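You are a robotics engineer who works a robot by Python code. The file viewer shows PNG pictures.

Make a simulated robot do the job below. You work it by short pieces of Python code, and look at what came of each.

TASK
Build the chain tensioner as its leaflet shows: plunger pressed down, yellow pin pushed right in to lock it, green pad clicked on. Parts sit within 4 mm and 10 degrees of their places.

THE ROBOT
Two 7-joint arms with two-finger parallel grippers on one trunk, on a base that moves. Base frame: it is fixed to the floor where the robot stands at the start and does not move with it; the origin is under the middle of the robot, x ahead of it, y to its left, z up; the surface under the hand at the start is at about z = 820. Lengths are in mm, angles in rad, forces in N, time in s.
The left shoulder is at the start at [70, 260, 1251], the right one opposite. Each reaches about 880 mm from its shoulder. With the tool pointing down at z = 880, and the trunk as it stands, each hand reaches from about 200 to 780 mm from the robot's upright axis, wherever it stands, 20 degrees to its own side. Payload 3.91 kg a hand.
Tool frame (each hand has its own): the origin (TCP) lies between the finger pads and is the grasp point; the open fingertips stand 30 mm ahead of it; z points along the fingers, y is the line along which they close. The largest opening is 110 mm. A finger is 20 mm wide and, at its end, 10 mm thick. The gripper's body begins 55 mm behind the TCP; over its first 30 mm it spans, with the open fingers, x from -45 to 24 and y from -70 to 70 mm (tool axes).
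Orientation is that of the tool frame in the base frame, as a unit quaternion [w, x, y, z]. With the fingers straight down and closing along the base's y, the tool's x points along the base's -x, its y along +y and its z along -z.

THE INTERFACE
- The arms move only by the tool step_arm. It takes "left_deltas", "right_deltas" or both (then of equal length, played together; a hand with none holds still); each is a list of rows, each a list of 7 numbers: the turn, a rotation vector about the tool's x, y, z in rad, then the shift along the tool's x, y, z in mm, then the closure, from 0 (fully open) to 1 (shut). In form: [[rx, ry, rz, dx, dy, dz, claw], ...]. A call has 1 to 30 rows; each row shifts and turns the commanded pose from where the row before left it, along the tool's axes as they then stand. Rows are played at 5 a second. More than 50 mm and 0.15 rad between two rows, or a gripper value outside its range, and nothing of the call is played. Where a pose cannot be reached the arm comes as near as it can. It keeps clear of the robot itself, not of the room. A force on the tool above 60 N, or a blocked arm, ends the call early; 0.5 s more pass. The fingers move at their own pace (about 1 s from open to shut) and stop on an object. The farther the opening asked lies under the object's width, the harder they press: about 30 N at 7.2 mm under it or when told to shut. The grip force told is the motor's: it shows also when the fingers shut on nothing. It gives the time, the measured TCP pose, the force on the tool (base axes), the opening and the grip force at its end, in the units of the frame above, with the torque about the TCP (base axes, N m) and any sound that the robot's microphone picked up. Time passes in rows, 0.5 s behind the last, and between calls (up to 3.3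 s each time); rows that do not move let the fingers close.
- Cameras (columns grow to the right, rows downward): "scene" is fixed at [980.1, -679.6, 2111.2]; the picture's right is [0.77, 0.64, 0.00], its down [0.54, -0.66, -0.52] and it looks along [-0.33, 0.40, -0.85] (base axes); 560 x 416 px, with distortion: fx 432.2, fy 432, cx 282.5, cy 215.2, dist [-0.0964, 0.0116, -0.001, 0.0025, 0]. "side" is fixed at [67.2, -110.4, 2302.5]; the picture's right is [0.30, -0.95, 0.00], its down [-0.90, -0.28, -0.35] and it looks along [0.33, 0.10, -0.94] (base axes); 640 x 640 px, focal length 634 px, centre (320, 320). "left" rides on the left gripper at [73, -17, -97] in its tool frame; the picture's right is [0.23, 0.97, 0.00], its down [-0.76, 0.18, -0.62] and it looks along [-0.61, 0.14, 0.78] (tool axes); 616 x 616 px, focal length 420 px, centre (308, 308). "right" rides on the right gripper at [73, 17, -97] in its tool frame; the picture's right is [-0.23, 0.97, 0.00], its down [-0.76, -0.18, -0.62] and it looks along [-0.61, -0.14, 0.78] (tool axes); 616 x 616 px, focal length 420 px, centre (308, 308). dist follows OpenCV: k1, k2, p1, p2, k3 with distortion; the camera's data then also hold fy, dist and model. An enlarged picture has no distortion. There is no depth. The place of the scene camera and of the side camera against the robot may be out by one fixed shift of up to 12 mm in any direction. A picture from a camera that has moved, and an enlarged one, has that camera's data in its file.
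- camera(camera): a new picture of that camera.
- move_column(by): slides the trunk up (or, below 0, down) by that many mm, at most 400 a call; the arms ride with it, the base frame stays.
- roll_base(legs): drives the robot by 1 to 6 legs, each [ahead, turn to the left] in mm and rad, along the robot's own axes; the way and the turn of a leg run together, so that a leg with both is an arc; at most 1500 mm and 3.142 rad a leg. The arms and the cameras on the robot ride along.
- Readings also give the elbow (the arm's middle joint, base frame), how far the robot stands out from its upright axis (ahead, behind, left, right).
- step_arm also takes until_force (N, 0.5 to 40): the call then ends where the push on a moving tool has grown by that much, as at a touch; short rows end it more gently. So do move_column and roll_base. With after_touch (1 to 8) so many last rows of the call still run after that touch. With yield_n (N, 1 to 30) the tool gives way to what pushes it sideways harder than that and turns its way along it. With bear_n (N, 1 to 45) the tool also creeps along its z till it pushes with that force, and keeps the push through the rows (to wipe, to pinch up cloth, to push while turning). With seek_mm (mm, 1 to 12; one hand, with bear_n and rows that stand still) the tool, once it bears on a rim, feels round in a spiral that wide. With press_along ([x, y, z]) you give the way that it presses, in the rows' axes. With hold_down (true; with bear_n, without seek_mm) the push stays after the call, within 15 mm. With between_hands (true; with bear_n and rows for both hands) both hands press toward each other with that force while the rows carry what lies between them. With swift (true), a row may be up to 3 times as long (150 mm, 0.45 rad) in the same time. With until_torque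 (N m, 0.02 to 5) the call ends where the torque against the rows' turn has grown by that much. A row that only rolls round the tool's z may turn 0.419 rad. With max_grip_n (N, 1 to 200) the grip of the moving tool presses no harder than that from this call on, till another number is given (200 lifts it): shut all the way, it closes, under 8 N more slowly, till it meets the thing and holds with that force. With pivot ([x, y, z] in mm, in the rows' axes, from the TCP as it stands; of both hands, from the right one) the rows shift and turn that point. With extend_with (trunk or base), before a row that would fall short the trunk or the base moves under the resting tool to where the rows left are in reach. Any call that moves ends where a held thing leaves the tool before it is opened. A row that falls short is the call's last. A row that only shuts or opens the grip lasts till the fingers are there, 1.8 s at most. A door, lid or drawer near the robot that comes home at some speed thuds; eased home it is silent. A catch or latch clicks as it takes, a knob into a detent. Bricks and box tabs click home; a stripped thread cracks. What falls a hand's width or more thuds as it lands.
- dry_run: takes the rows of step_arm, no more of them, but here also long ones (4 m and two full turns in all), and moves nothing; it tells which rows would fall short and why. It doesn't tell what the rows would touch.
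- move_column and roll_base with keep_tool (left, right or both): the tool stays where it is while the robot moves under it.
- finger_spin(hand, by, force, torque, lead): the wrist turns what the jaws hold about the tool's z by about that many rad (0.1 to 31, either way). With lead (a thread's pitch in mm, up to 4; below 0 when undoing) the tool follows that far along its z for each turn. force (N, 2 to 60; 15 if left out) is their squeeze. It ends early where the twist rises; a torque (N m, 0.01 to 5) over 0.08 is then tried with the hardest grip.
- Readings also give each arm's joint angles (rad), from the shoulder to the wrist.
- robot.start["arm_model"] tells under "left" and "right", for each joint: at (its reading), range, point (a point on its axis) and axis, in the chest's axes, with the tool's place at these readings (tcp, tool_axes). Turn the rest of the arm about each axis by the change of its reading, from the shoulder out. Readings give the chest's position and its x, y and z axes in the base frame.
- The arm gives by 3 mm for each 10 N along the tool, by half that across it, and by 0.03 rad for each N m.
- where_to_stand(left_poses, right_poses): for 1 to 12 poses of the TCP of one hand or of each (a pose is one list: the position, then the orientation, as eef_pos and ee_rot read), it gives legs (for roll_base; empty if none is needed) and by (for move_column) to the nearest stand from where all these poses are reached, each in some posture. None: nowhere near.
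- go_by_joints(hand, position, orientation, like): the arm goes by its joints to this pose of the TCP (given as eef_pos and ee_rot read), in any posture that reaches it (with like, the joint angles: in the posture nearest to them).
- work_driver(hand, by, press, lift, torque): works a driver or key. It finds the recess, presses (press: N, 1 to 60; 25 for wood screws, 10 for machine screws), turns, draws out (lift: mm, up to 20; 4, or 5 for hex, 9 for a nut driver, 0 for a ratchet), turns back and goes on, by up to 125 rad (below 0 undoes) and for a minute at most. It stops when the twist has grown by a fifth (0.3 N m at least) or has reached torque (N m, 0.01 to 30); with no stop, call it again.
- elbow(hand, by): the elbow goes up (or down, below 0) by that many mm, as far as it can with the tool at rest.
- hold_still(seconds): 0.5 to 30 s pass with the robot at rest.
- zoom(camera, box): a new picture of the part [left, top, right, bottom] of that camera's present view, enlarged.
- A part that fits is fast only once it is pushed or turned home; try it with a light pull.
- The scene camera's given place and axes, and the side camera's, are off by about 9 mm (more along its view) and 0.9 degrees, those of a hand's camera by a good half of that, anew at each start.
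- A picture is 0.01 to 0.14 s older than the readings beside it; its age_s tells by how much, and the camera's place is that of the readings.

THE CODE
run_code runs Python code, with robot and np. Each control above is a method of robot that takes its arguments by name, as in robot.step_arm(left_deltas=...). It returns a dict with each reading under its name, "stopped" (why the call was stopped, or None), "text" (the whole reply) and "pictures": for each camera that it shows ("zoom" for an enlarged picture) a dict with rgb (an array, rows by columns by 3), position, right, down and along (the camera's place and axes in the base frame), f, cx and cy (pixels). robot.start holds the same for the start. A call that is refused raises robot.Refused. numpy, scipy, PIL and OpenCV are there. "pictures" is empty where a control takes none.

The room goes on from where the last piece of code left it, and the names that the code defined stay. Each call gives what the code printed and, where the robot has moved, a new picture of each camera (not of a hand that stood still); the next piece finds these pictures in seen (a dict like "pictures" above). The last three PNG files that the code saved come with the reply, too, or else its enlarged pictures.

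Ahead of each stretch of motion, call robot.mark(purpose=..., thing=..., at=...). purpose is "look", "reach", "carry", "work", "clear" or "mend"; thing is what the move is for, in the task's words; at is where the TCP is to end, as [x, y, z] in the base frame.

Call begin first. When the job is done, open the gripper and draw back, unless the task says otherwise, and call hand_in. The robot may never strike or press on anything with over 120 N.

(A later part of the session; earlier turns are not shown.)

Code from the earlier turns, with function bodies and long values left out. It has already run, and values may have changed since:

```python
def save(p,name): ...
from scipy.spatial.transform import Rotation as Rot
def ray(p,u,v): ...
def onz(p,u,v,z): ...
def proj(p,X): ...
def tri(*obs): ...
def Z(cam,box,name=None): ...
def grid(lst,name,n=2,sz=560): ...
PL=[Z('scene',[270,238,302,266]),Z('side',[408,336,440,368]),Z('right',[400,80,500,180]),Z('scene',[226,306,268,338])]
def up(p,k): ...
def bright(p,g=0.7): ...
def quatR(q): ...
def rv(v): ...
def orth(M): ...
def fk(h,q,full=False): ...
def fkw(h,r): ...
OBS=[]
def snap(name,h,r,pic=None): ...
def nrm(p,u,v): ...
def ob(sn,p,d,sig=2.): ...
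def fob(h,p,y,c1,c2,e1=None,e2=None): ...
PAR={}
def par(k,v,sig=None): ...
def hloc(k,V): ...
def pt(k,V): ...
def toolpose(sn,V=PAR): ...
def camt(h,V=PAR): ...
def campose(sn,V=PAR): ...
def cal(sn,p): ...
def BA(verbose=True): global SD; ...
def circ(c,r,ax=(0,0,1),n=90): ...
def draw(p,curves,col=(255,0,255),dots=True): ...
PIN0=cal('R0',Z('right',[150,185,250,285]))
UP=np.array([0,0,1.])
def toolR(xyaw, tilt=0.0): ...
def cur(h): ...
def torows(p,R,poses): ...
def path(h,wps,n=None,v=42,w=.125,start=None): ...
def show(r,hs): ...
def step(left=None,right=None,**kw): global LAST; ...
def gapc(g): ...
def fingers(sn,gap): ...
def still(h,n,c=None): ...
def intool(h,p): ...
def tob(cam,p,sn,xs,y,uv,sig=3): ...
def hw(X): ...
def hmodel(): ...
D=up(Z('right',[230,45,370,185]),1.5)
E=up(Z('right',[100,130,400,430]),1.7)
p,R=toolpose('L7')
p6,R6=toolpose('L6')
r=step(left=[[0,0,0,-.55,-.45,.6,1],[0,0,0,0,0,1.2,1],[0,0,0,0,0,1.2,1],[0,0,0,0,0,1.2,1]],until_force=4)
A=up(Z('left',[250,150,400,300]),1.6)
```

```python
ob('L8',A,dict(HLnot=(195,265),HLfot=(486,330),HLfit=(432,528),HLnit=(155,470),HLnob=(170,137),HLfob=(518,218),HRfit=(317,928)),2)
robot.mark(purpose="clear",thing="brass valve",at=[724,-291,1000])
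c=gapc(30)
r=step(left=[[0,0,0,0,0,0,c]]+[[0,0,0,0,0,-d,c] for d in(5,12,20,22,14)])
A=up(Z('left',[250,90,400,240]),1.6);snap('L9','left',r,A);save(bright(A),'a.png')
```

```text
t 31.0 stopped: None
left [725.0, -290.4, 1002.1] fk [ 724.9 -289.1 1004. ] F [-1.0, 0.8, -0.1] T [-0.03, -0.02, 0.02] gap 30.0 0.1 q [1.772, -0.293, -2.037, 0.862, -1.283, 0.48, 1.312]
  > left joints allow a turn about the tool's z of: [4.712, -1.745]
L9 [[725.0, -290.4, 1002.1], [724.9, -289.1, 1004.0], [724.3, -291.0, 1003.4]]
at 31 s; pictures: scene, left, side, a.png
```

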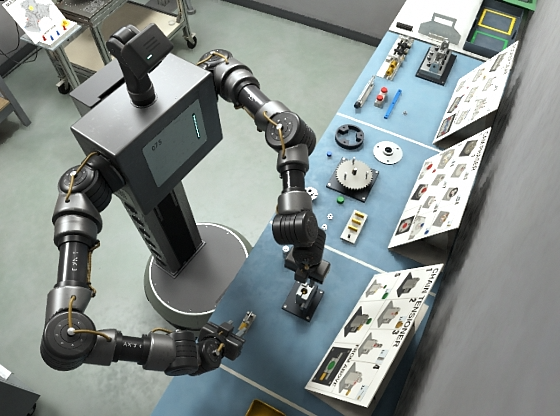

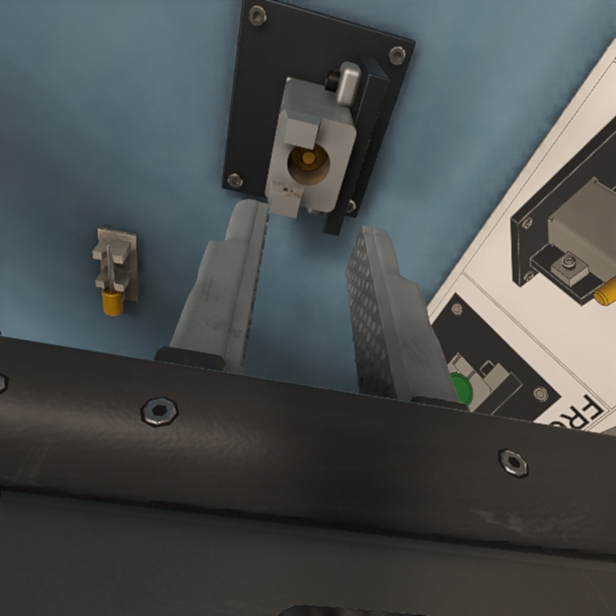

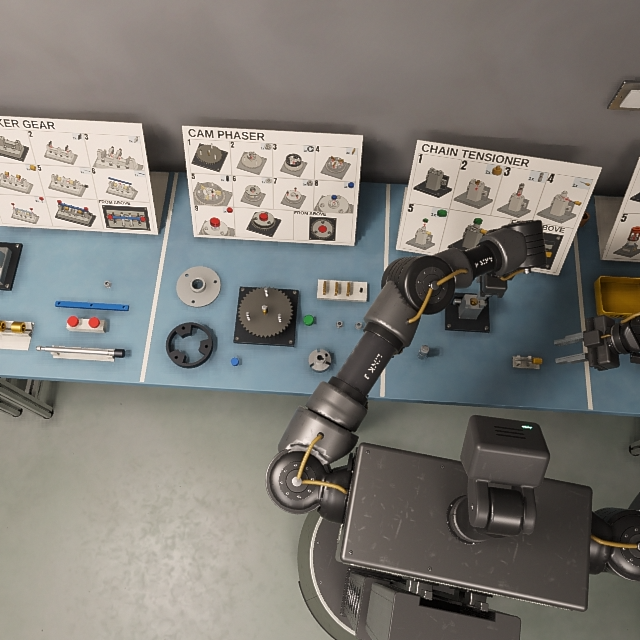

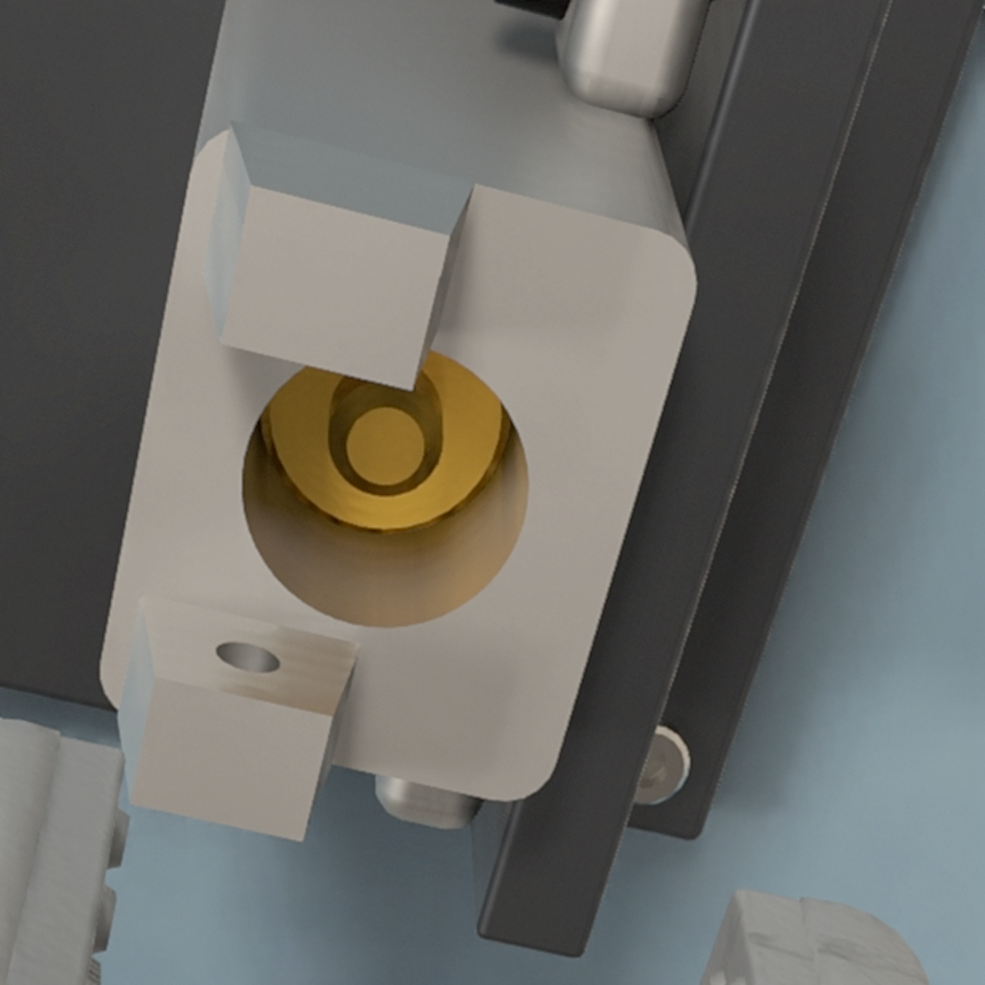

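```python
ob('L9',A,dict(HLnot=(252,185),HLfot=(449,236),HLfit=(413,390),HLnit=(222,342),HLnob=(232,122),HLfob=(474,184),HRfit=(332,715),HRnit=(155,676),HRfot=(302,840),HRnot=(131,803),HRhi=(248,657),Hbore=(385.5,484)),2)
B=up(Z('left',[70,220,170,320]),1.4);save(bright(B),'b.png')
BA();print('valve top',[ (onz(cal('L9',A),385,446,z)-PAR['H'][:3]).round(1) for z in(886,888,890)])
PSI=PAR['H'][3];Nn=np.array([np.cos(PSI),np.sin(PSI),0]);Tt=np.array([-np.sin(PSI),np.cos(PSI),0]);HB=PAR['H'][:3].copy()
RRt=toolR(PSI-np.pi/2,np.radians(40));RLt=toolR(PSI+np.pi/2,np.radians(15))
pl=PAR['p_pl'];print(pl,PAR['p_tip'])
oL=-UP*16.5-RLt[:,2]*30;oR=-Tt*57-RRt[:,2]*22;hole=pt('HRho',PAR)
Ls=[(pl+oL+UP*40,RLt,.7),(pl+oL,RLt,.83),(pl+oL+UP*110,RLt,.83),(HB+UP*85+oL,RLt,.83),(HB+UP*29+oL,RLt,.83),(HB+UP*29+oL,RLt,.83),(HB+UP*29+oL,RLt,.83)]
tp=PAR['p_tip']
Rs=[(tp+oR+UP*40,RRt,.7),(tp+oR,RRt,.87),(tp+oR+UP*70,RRt,.87),(hole-Tt*60+oR,RRt,.87),(hole-Tt*20+oR,RRt,.87),(hole+oR,RRt,.87),(hole+Tt*44+oR,RRt,.87)]
print(robot.dry_run(left_deltas=torows(*cur('left'),Ls),right_deltas=torows(*cur('right'),Rs))['text'])
E2=cal('R2',up(Z('right',[310,250,380,320]),1.4))
save(draw(bright(E2),[circ(pl,4.7),circ(pl-[0,0,7],9.75),circ(pl-[0,0,20],9.75),circ(pl-[0,0,28.5],9.75),circ(pl-[0,0,54],9.75),circ(pl-[0,0,61],9.75)]),'a.png')
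```

```text
cost 51.9 408
  big ('L9', 'Hbore')  [-0.7  2.8]
  big ('left', 'c') (-1, 16.9) [ 0.1 -2.7]
c_left [-0.007 -0.    -0.008 -2.084  0.09  -0.675] [0.001 0.001 0.001 0.245 0.168 0.408]
c_right [ 0.003  0.003 -0.003 -0.444 -0.323 -5.849] [0.001 0.001 0.001 0.249 0.21  0.446]
c_side [ 0.006  0.003  0.004 -0.762  5.135  1.993] [0.003 0.002 0.001 3.986 3.134 1.805]
c_scene [-0.004 -0.013 -0.018  3.831 -9.454 -6.686] [0.002 0.002 0.001 2.775 1.523 2.834]
H [ 724.316 -291.186  899.925    0.233] [0.272 0.268 0.485 0.002]
lug [ 11.932  22.    -13.923  -0.896  13.748   6.702 -15.909] [0.04  0.054 0.132 0.13  0.124 0.255 0.136]
fin [ 9.692 29.668  0.766] [0.08  0.293 0.066]
valve top [array([  0.8,  -1.5, -13.9]), array([  0.5,  -0.9, -11.9]), array([ 0.2, -0.2, -9.9])]
[ 584.046 -209.427  880.884] [ 632.963 -425.882  840.249]
every row is in reach
at 31 s; pictures: scene, side, b.png, a.png
```

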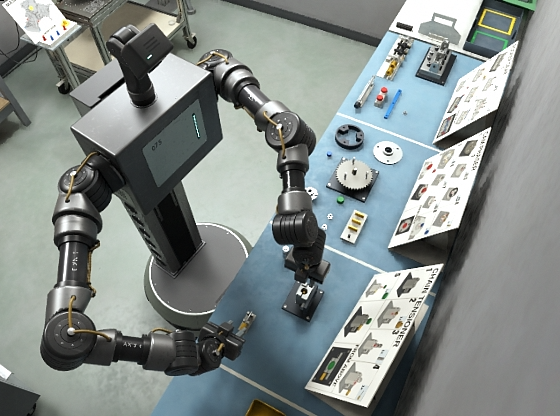

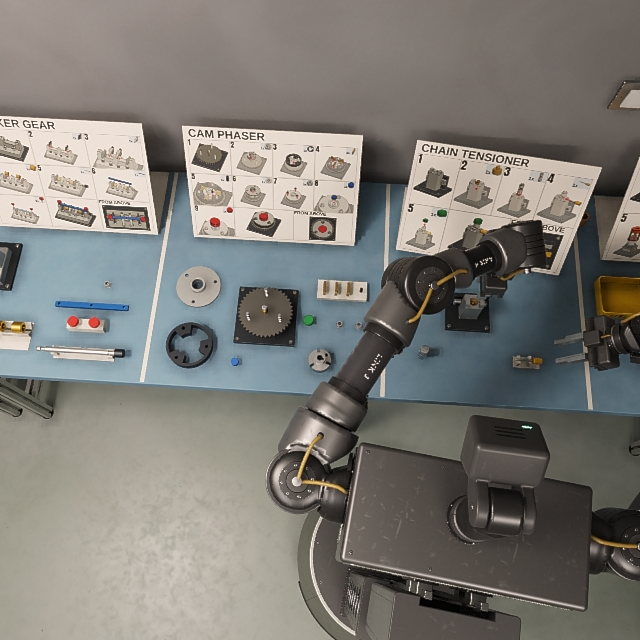

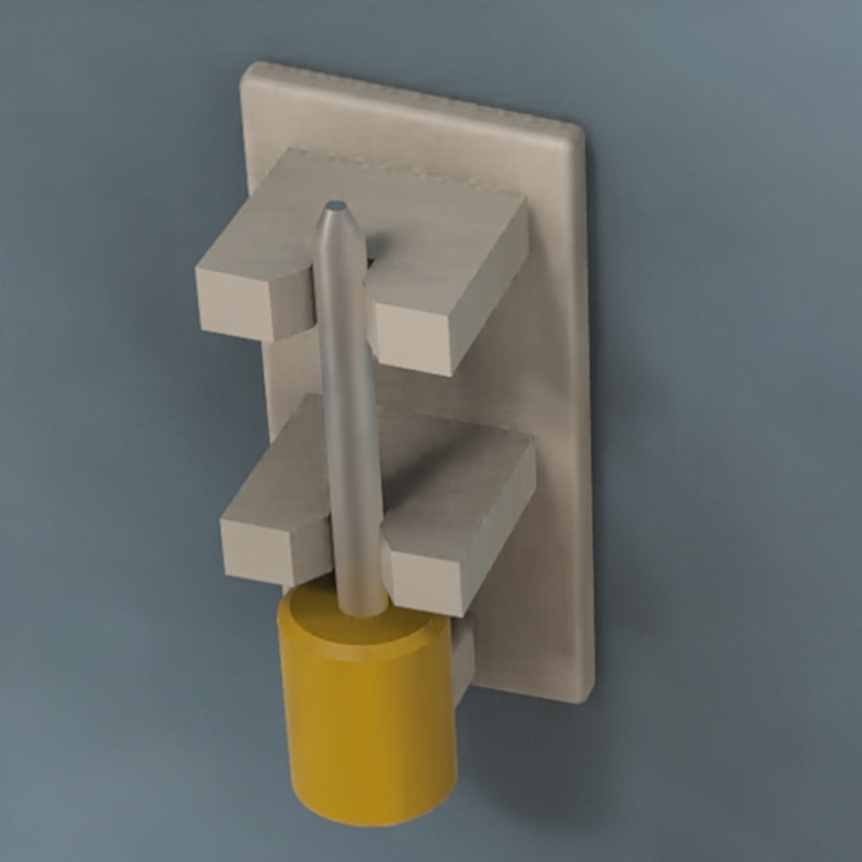

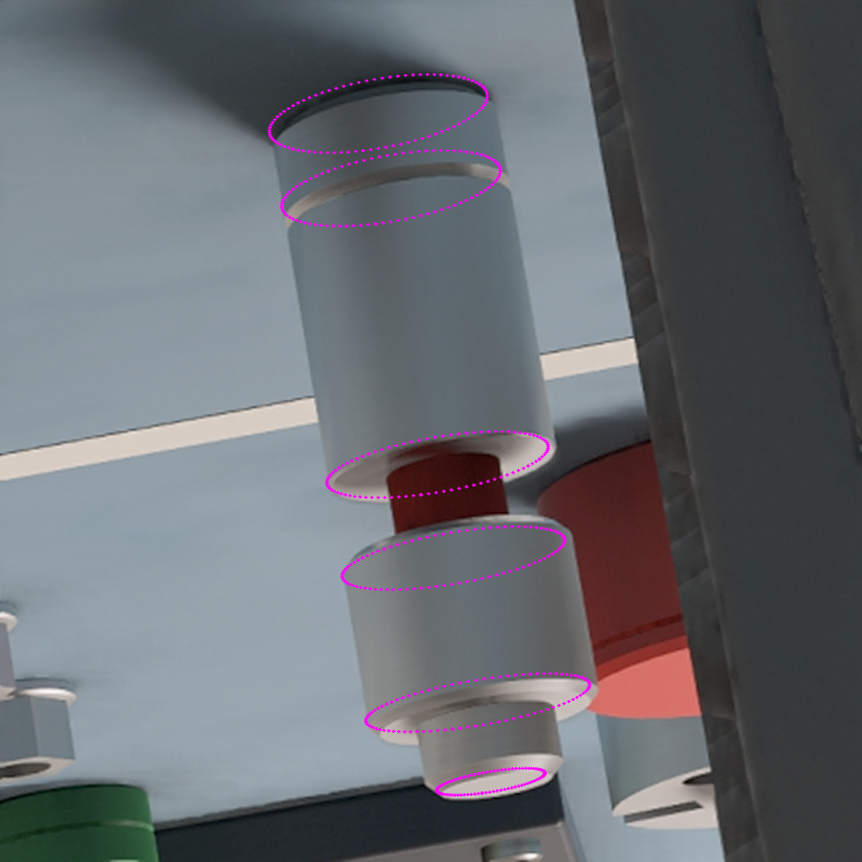

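```python
ob('L9',B,dict(tip=(336,205)),2);ob('R2',E2,dict(pl=(496,783)),3)
ob('R2',D,dict(pe=(415,366)),2);ob('scene',PL[3],dict(pe=(212,306)),4)
BA(False);tp=PAR['p_tip'].copy();d=PAR['p_pe']-tp;print(tp,d@Nn,d@Tt,d[2],PAR['p_pl'])
def pinmodel(tp,ax): return [circ(tp,1,ax,16),circ(tp-ax*4,2,ax,24),circ(tp-ax*42,2,ax,24),circ(tp-ax*43,7,ax,60),circ(tp-ax*62.5,7,ax,60),circ(tp-ax*64,5.5,ax,60)]
m=pinmodel(tp,Tt)
grid([draw(bright(cal('L9',B)),m),draw(bright(cal('R2',D)),m),draw(up(cal('R0',PIN0),1.4),m),draw(cal('side',up(Z('side',[508,342,548,382]),1.4)),m)],'a.png',sz=760)
```

```text
cost 52.6 416
  big ('L9', 'Hbore')  [-0.7  2.8]
  big ('left', 'c') (-1, 16.9) [ 0.1 -2.7]
[ 633.035 -425.876  840.106] 0.033568862671637965 -63.6842039309856 0.2626385160032214 [ 583.965 -209.481  881.026]
at 31 s; pictures: a.png
```

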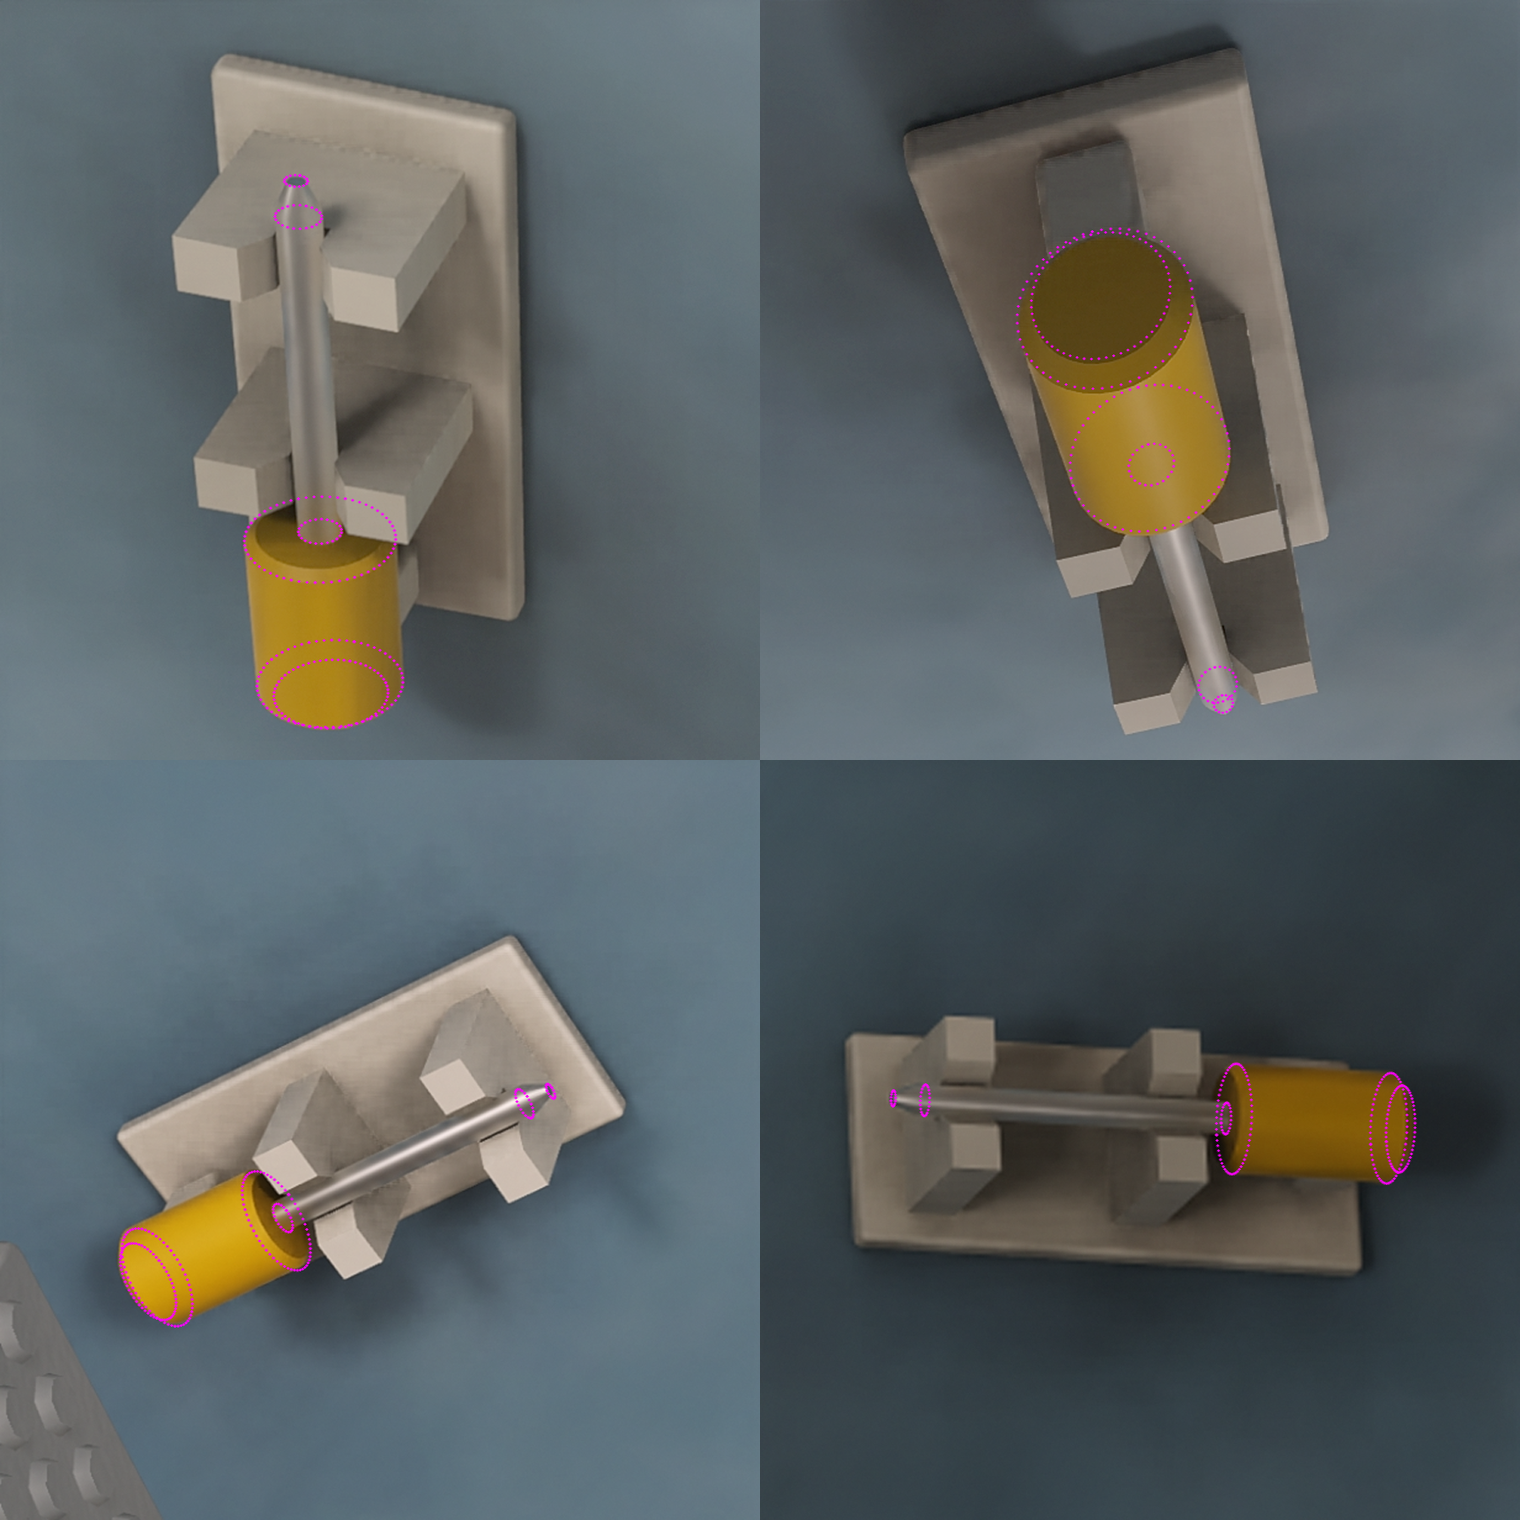

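```python
pl=PAR['p_pl'].copy();oL=-UP*17-RLt[:,2]*30;oR=-Tt*57.5-RRt[:,2]*22-UP*.7
robot.mark(purpose="reach",thing="plunger and yellow pin",at=[float(x) for x in pl+oL])
wl=[(pl+oL+UP*60,RLt,gapc(38)),(pl+oL+UP*20,None,None),(pl+oL,None,None)]
wr=[(tp+oR+UP*25-Tt*6,RRt,gapc(28)),(tp+oR,None,None)]
n=len(path('left',wl,v=28));L=path('left',wl,n=n,start=toolpose('L9'));Rr_=path('right',wr,n=n,start=toolpose('R2'))
r=step(left=L,right=Rr_)
A=up(Z('left',[230,150,400,320]),1.5);B=up(Z('right',[220,180,390,350]),1.5);snap('L10','left',r,A);snap('R3','right',r,B)
def plmodel(p,ax=UP): return [circ(p,4.7,ax),circ(p-ax*7,9.75,ax),circ(p-ax*28.5,9.75,ax),circ(p-ax*60.3,9.75,ax)]
save(draw(bright(cal('L10',A)),plmodel(pl)),'a.png');save(draw(bright(cal('R3',B)),m),'b.png')
for s,X,R in(('L10',pl+oL,RLt),('R3',tp+oR,RRt)): print(toolpose(s)[0]-X,Rot.from_matrix(toolpose(s)[1]@R.T).as_rotvec())
```

```text
t 33.7 stopped: None
left [581.1, -203.3, 893.2] fk [ 581.8 -202.2  893.1] F [0.6, -0.1, -0.2] T [0.0, 0.01, 0.04] gap 39.2 0.1 q [1.56, 0.295, -1.925, 1.887, -0.974, -0.148, 1.676]
right [646.9, -496.5, 855.5] fk [ 648.2 -495.   855.7] F [-0.2, -0.4, 0.6] T [-0.02, 0.0, 0.01] gap 26.8 0.2 q [1.506, 0.806, -2.166, 1.634, -0.464, 0.449, 0.775]
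  > left joints allow a turn about the tool's z of: [4.887, -1.396]
  > right joints allow a turn about the tool's z of: [2.443, -3.84]
L10 [[581.1, -203.3, 893.2], [581.8, -202.2, 893.1], [581.7, -204.0, 891.8]]
R3 [[646.9, -496.5, 855.5], [648.2, -495.0, 855.7], [649.8, -496.5, 855.6]]
[-0.632 -1.24  -0.28 ] [0.003 0.003 0.005]
[-1.308 -0.413 -0.676] [-0.     0.001 -0.003]
at 34 s; pictures: scene, right, left, side, a.png, b.png
```

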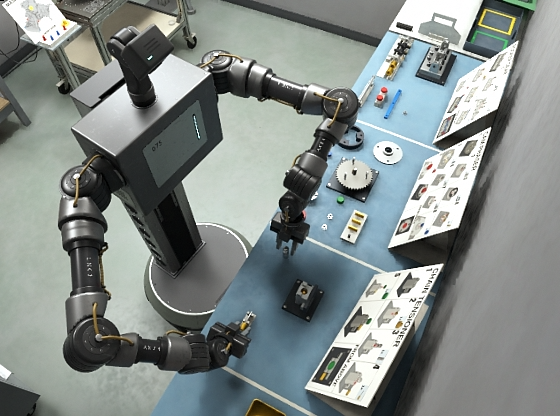

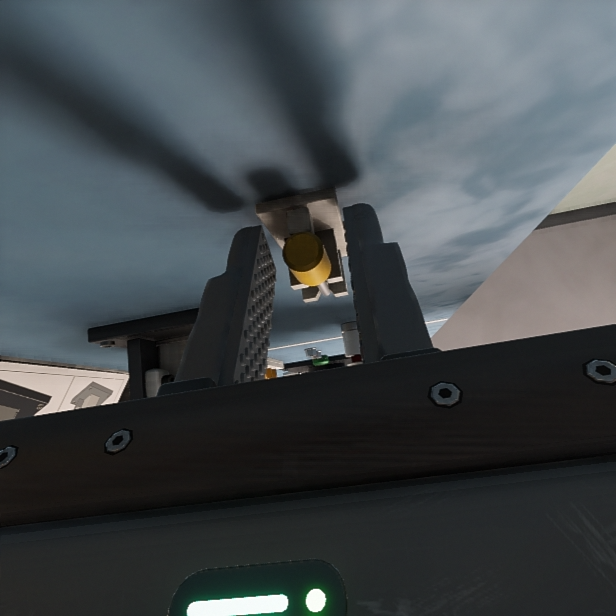

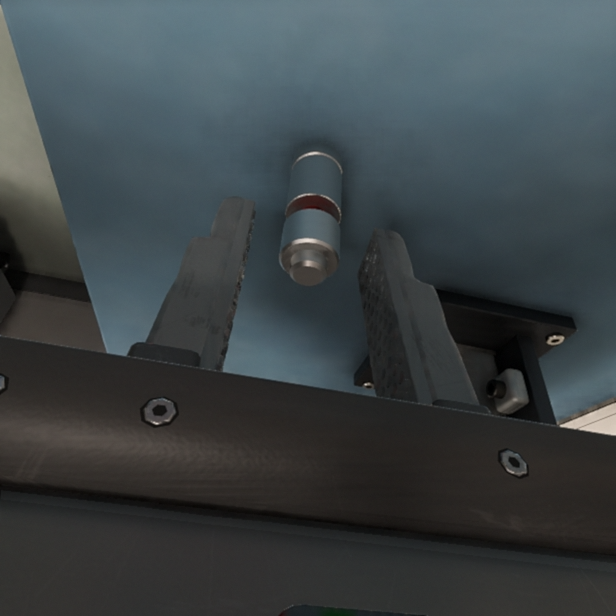

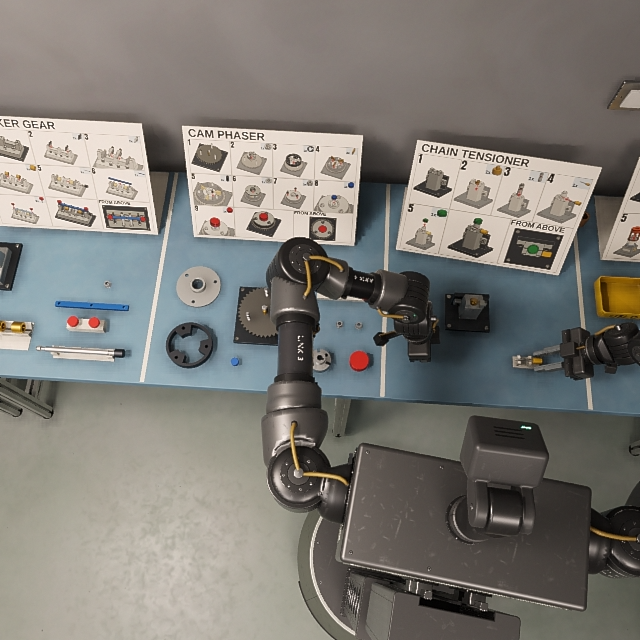

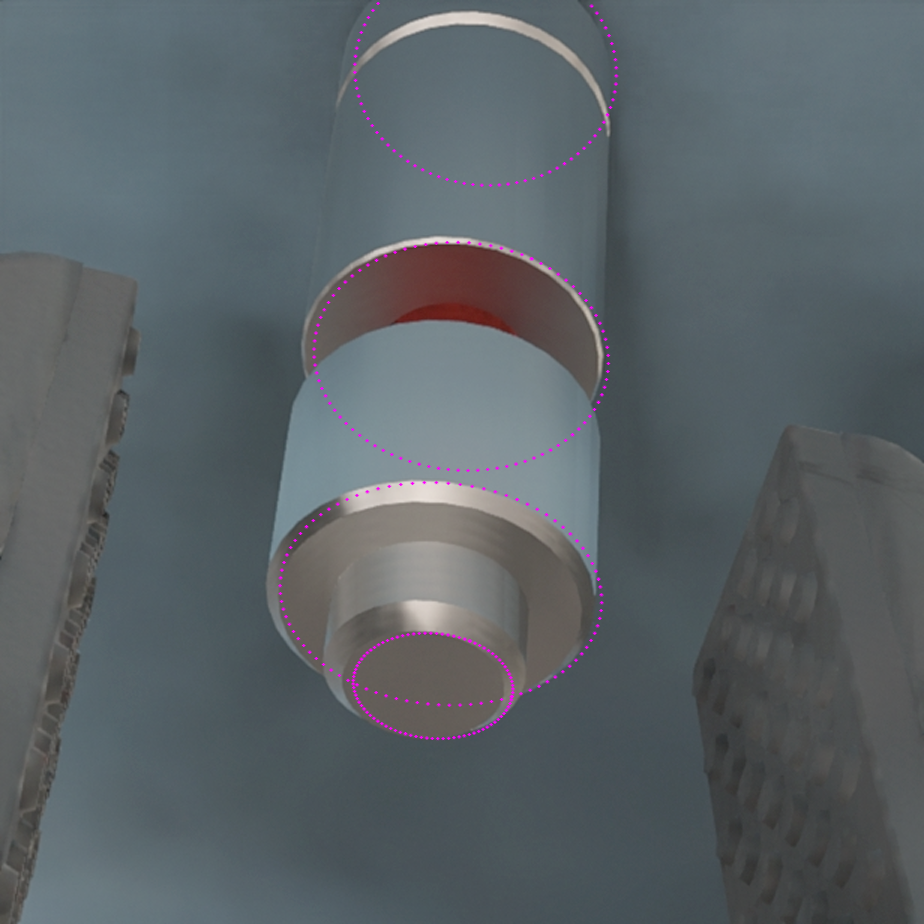

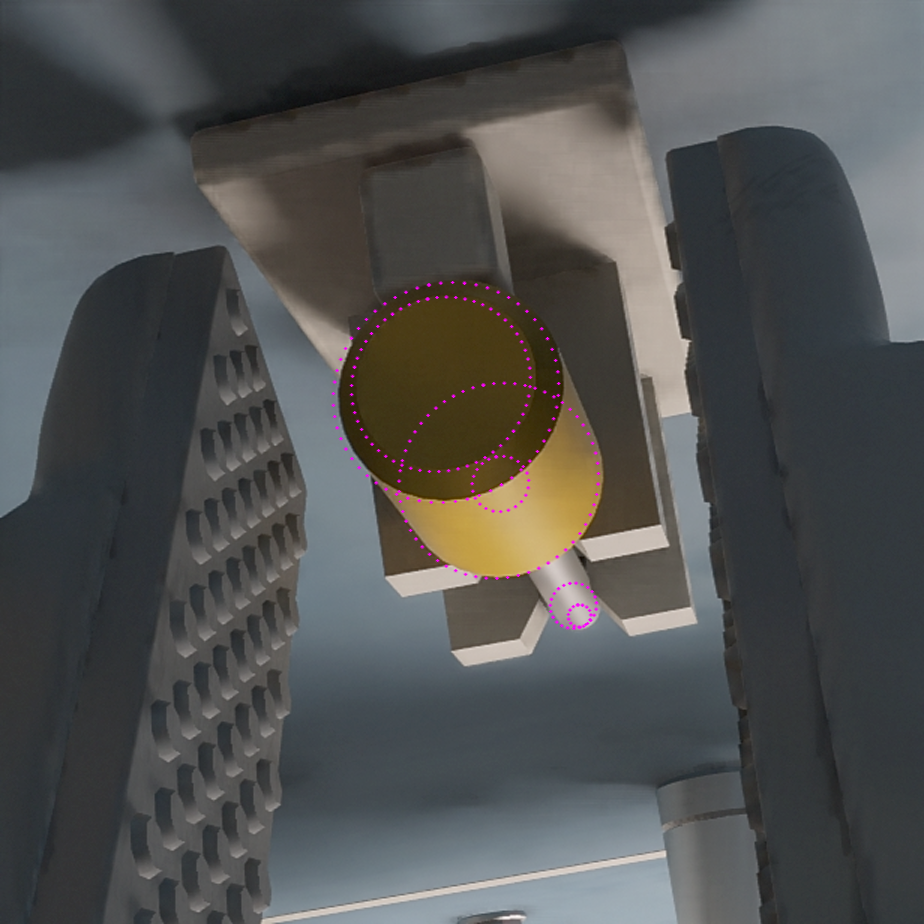

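```python
ob('L10',A,dict(pl=(423,685)),2);ob('R3',B,dict(pe=(445,383)),2)
ob('L10',seen['left'],dict(FL=(555,340)),.8);ob('R3',seen['right'],dict(FR=(107,345)),1.2)
fob('right',B,-13.4,(224,246),(305,490));fob('right',B,13.4,(666,152),None)
BA(False)
pl=PAR['p_pl'].copy();tp=PAR['p_tip'].copy()
p,R=toolpose('L10');dl=R.T@(pl+oL-p);p,R=toolpose('R3');dr=R.T@(PAR['p_pe']+Tt*63.8+oR-p);print(dl,dr)
r=step(left=[[0,0,0,*map(float,dl),gapc(25)],[0,0,0,0,0,0,1.]],right=[[0,0,0,0,float(dr[1]),0,gapc(19)],[0,0,0,0,0,0,1.]])
A=up(Z('left',[230,130,400,300]),1.5);B=up(Z('right',[240,190,380,330]),1.5);snap('L11','left',r,A);snap('R4','right',r,B)
save(bright(A),'a.png');save(bright(B),'b.png');GA,GB=A,B
```

```text
cost 55.7 430
  big ('L9', 'Hbore')  [-0.7  2.8]
  big ('left', 'c') (-1, 16.9) [ 0.3 -2.9]
[ 0.784  0.349 -0.321] [-0.548 -1.102 -0.327]
t 34.7 stopped: None
left [581.1, -202.9, 892.2] fk [ 580.4 -201.4  892.8] F [0.9, -0.4, 0.3] T [-0.01, 0.03, 0.0] gap 19.1 30.1 q [1.559, 0.297, -1.927, 1.887, -0.972, -0.15, 1.672]
right [648.4, -495.8, 855.4] fk [ 648.6 -495.4  855.3] F [-0.3, -0.6, 0.8] T [-0.02, 0.0, 0.0] gap 12.4 29.7 q [1.517, 0.798, -2.192, 1.628, -0.44, 0.454, 0.785]
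  > left joints allow a turn about the tool's z of: [4.887, -1.396]
  > right joints allow a turn about the tool's z of: [2.443, -3.84]
L11 [[581.1, -202.9, 892.2], [580.4, -201.4, 892.8], [581.9, -203.4, 892.4]]
R4 [[648.4, -495.8, 855.4], [648.6, -495.4, 855.3], [650.4, -496.1, 855.5]]
at 35 s; pictures: scene, right, left, side, a.png, b.png
```

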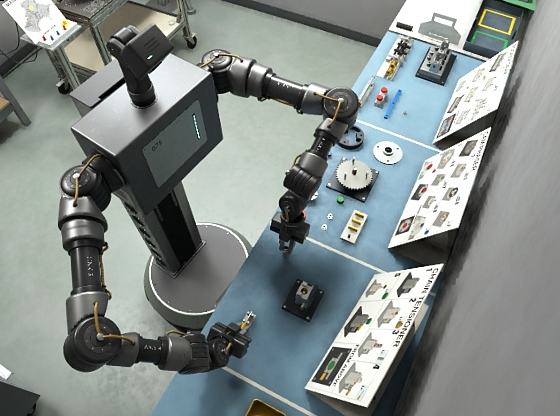

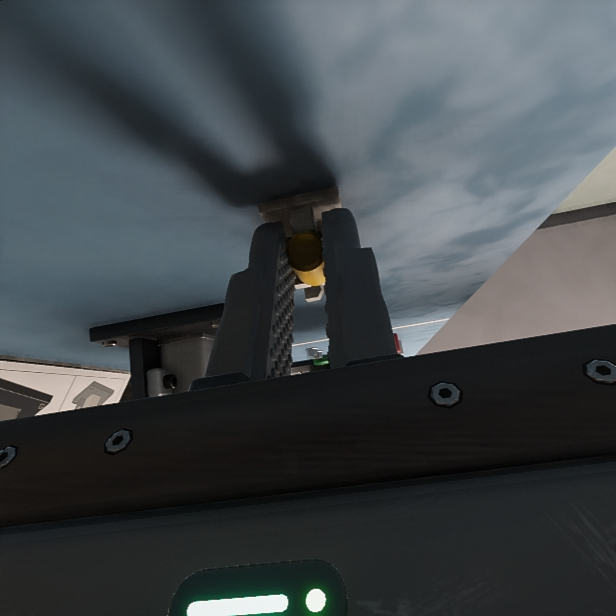

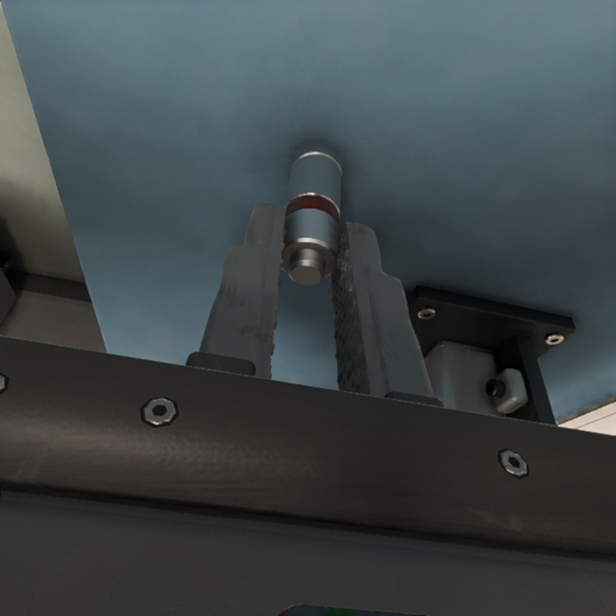

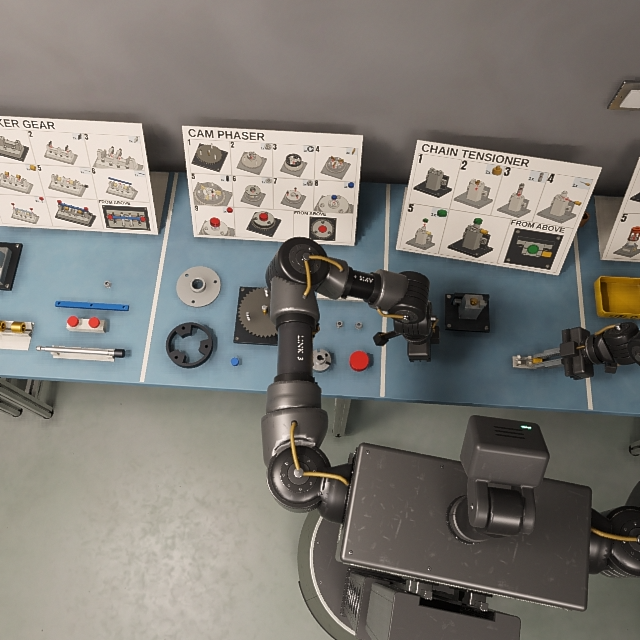

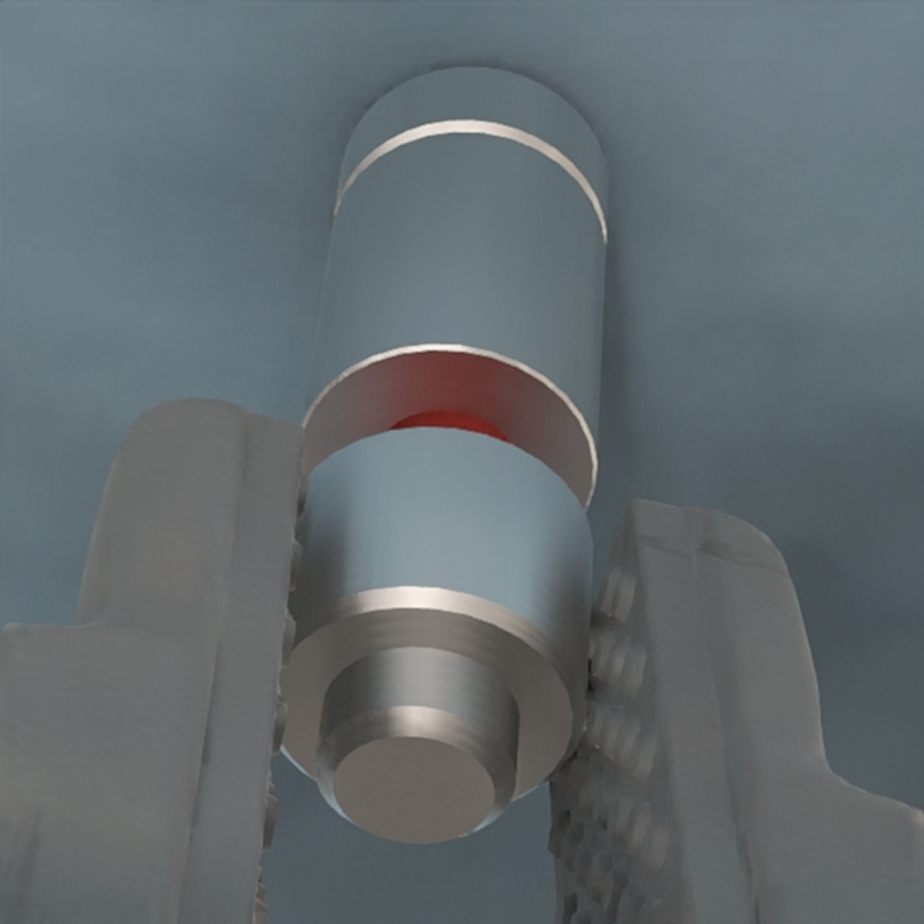

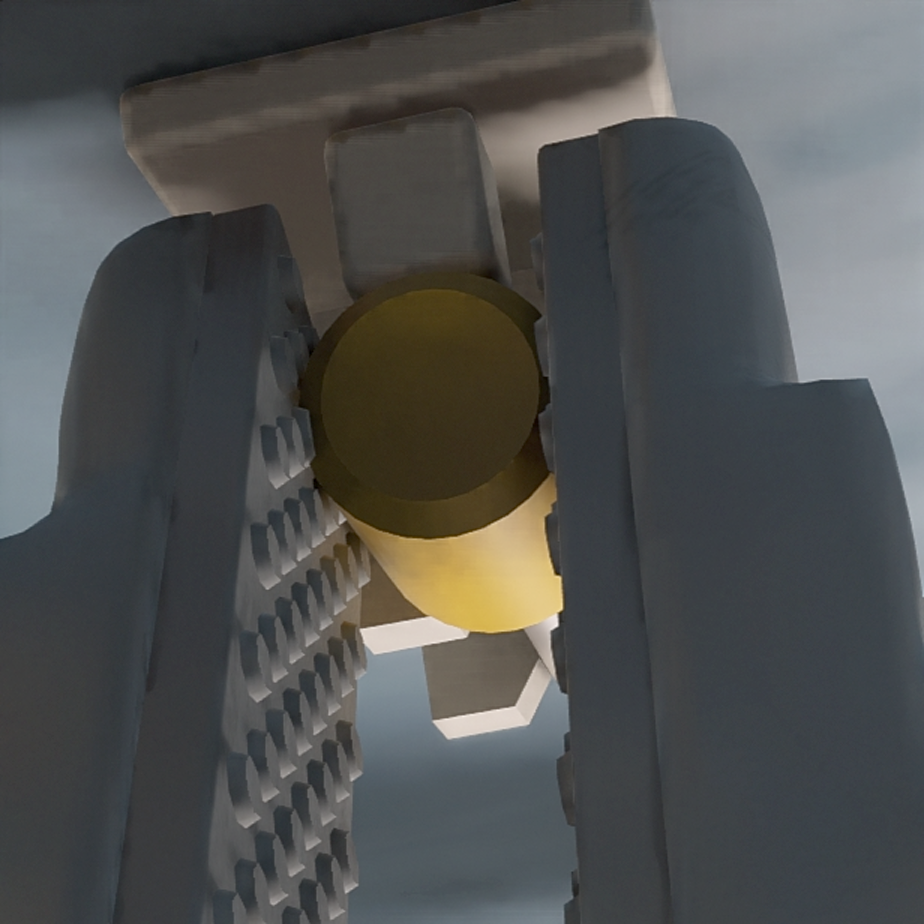

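```python
ob('L11',A,dict(pl=(414,790)),3);ob('R4',B,dict(pe=(430,395)),3)
ob('L11',seen['left'],dict(FL=(555,339.5),NL=(427,313.5)),.8);ob('R4',seen['right'],dict(FR=(109,344.5)),1.2)
BA(False)
p,R=toolpose('L11');PLt=R.T@(PAR['p_pl']-p);PLa=R.T@UP;RLg=R.copy();print(PLt,PLa)
p2,R2=toolpose('R4');TPt=R2.T@(PAR['p_tip']-p2);TPa=R2.T@Tt;print(TPt,TPa,R2.T@(PAR['p_pe']-p2))
HB=PAR['H'][:3].copy();hole=pt('HRho',PAR)
el=HB+UP*79-RLt@PLt;er=hole-Tt*14-RRt@TPt
robot.mark(purpose="carry",thing="plunger (and yellow pin to its waiting place)",at=[float(x) for x in HB+UP*50-RLt@PLt])
wl=[(p+UP*45,None,None),(p*.55+el*.45+UP*66,RLt,None),(el+UP*14+(p-el)*[.06,.06,0],None,None),(el,None,None)]
wr=[(p2+UP*28,None,None),(er-Tt*22-Nn*18,RRt,None),(er,None,None)]
n=len(path('left',wl,v=20));L=path('left',wl,n=n,start=(p,R));Rr_=path('right',wr,n=n,start=(p2,R2))
t=robot.dry_run(left_deltas=L,right_deltas=Rr_)['text'];print(n,t)
if t.startswith('every'):
    r=step(left=L,right=Rr_)
    A=up(Z('left',[230,130,400,300]),1.5);B=up(Z('right',[240,230,390,380]),1.5);snap('L12','left',r,A);snap('R5','right',r,B)
    A2=up(Z('left',[240,70,400,230]),1.5)
    save(bright(A),'a.png');save(bright(A2),'b.png');save(bright(B),'c.png')
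```

```text
cost 59.3 440
  big ('L9', 'Hbore')  [-0.7  2.8]
  big ('left', 'c') (-1, 16.9) [ 0.3 -2.9]
[-3.671 -0.1   13.451] [-0.255 -0.002 -0.967]
[-44.748   0.226  57.955] [-0.766  0.004  0.643] [ 3.851  0.01  17.046]
15 every row is in reach
t 38.3 stopped: None
left [719.7, -284.0, 992.7] fk [ 718.4 -284.5  992.3] F [-0.8, 0.2, -1.1] T [0.03, 0.0, -0.03] gap 19.1 30.1 q [1.723, -0.019, -1.876, 1.222, -1.058, 0.288, 1.445]
right [741.4, -398.2, 922.5] fk [ 740.3 -398.4  921.7] F [-0.4, 0.9, 0.3] T [-0.01, 0.0, -0.02] gap 12.4 30.1 q [1.599, 0.517, -2.105, 1.34, -0.517, 0.623, 0.939]
  > left joints allow a turn about the tool's z of: [4.887, -1.745]
  > right joints allow a turn about the tool's z of: [2.443, -4.189]
L12 [[719.7, -284.0, 992.7], [718.4, -284.5, 992.3], [722.1, -284.2, 990.7]]
R5 [[741.4, -398.2, 922.5], [740.3, -398.4, 921.7], [743.0, -398.4, 922.3]]
at 38 s; pictures: scene, right, left, side, a.png, b.png, c.png
```

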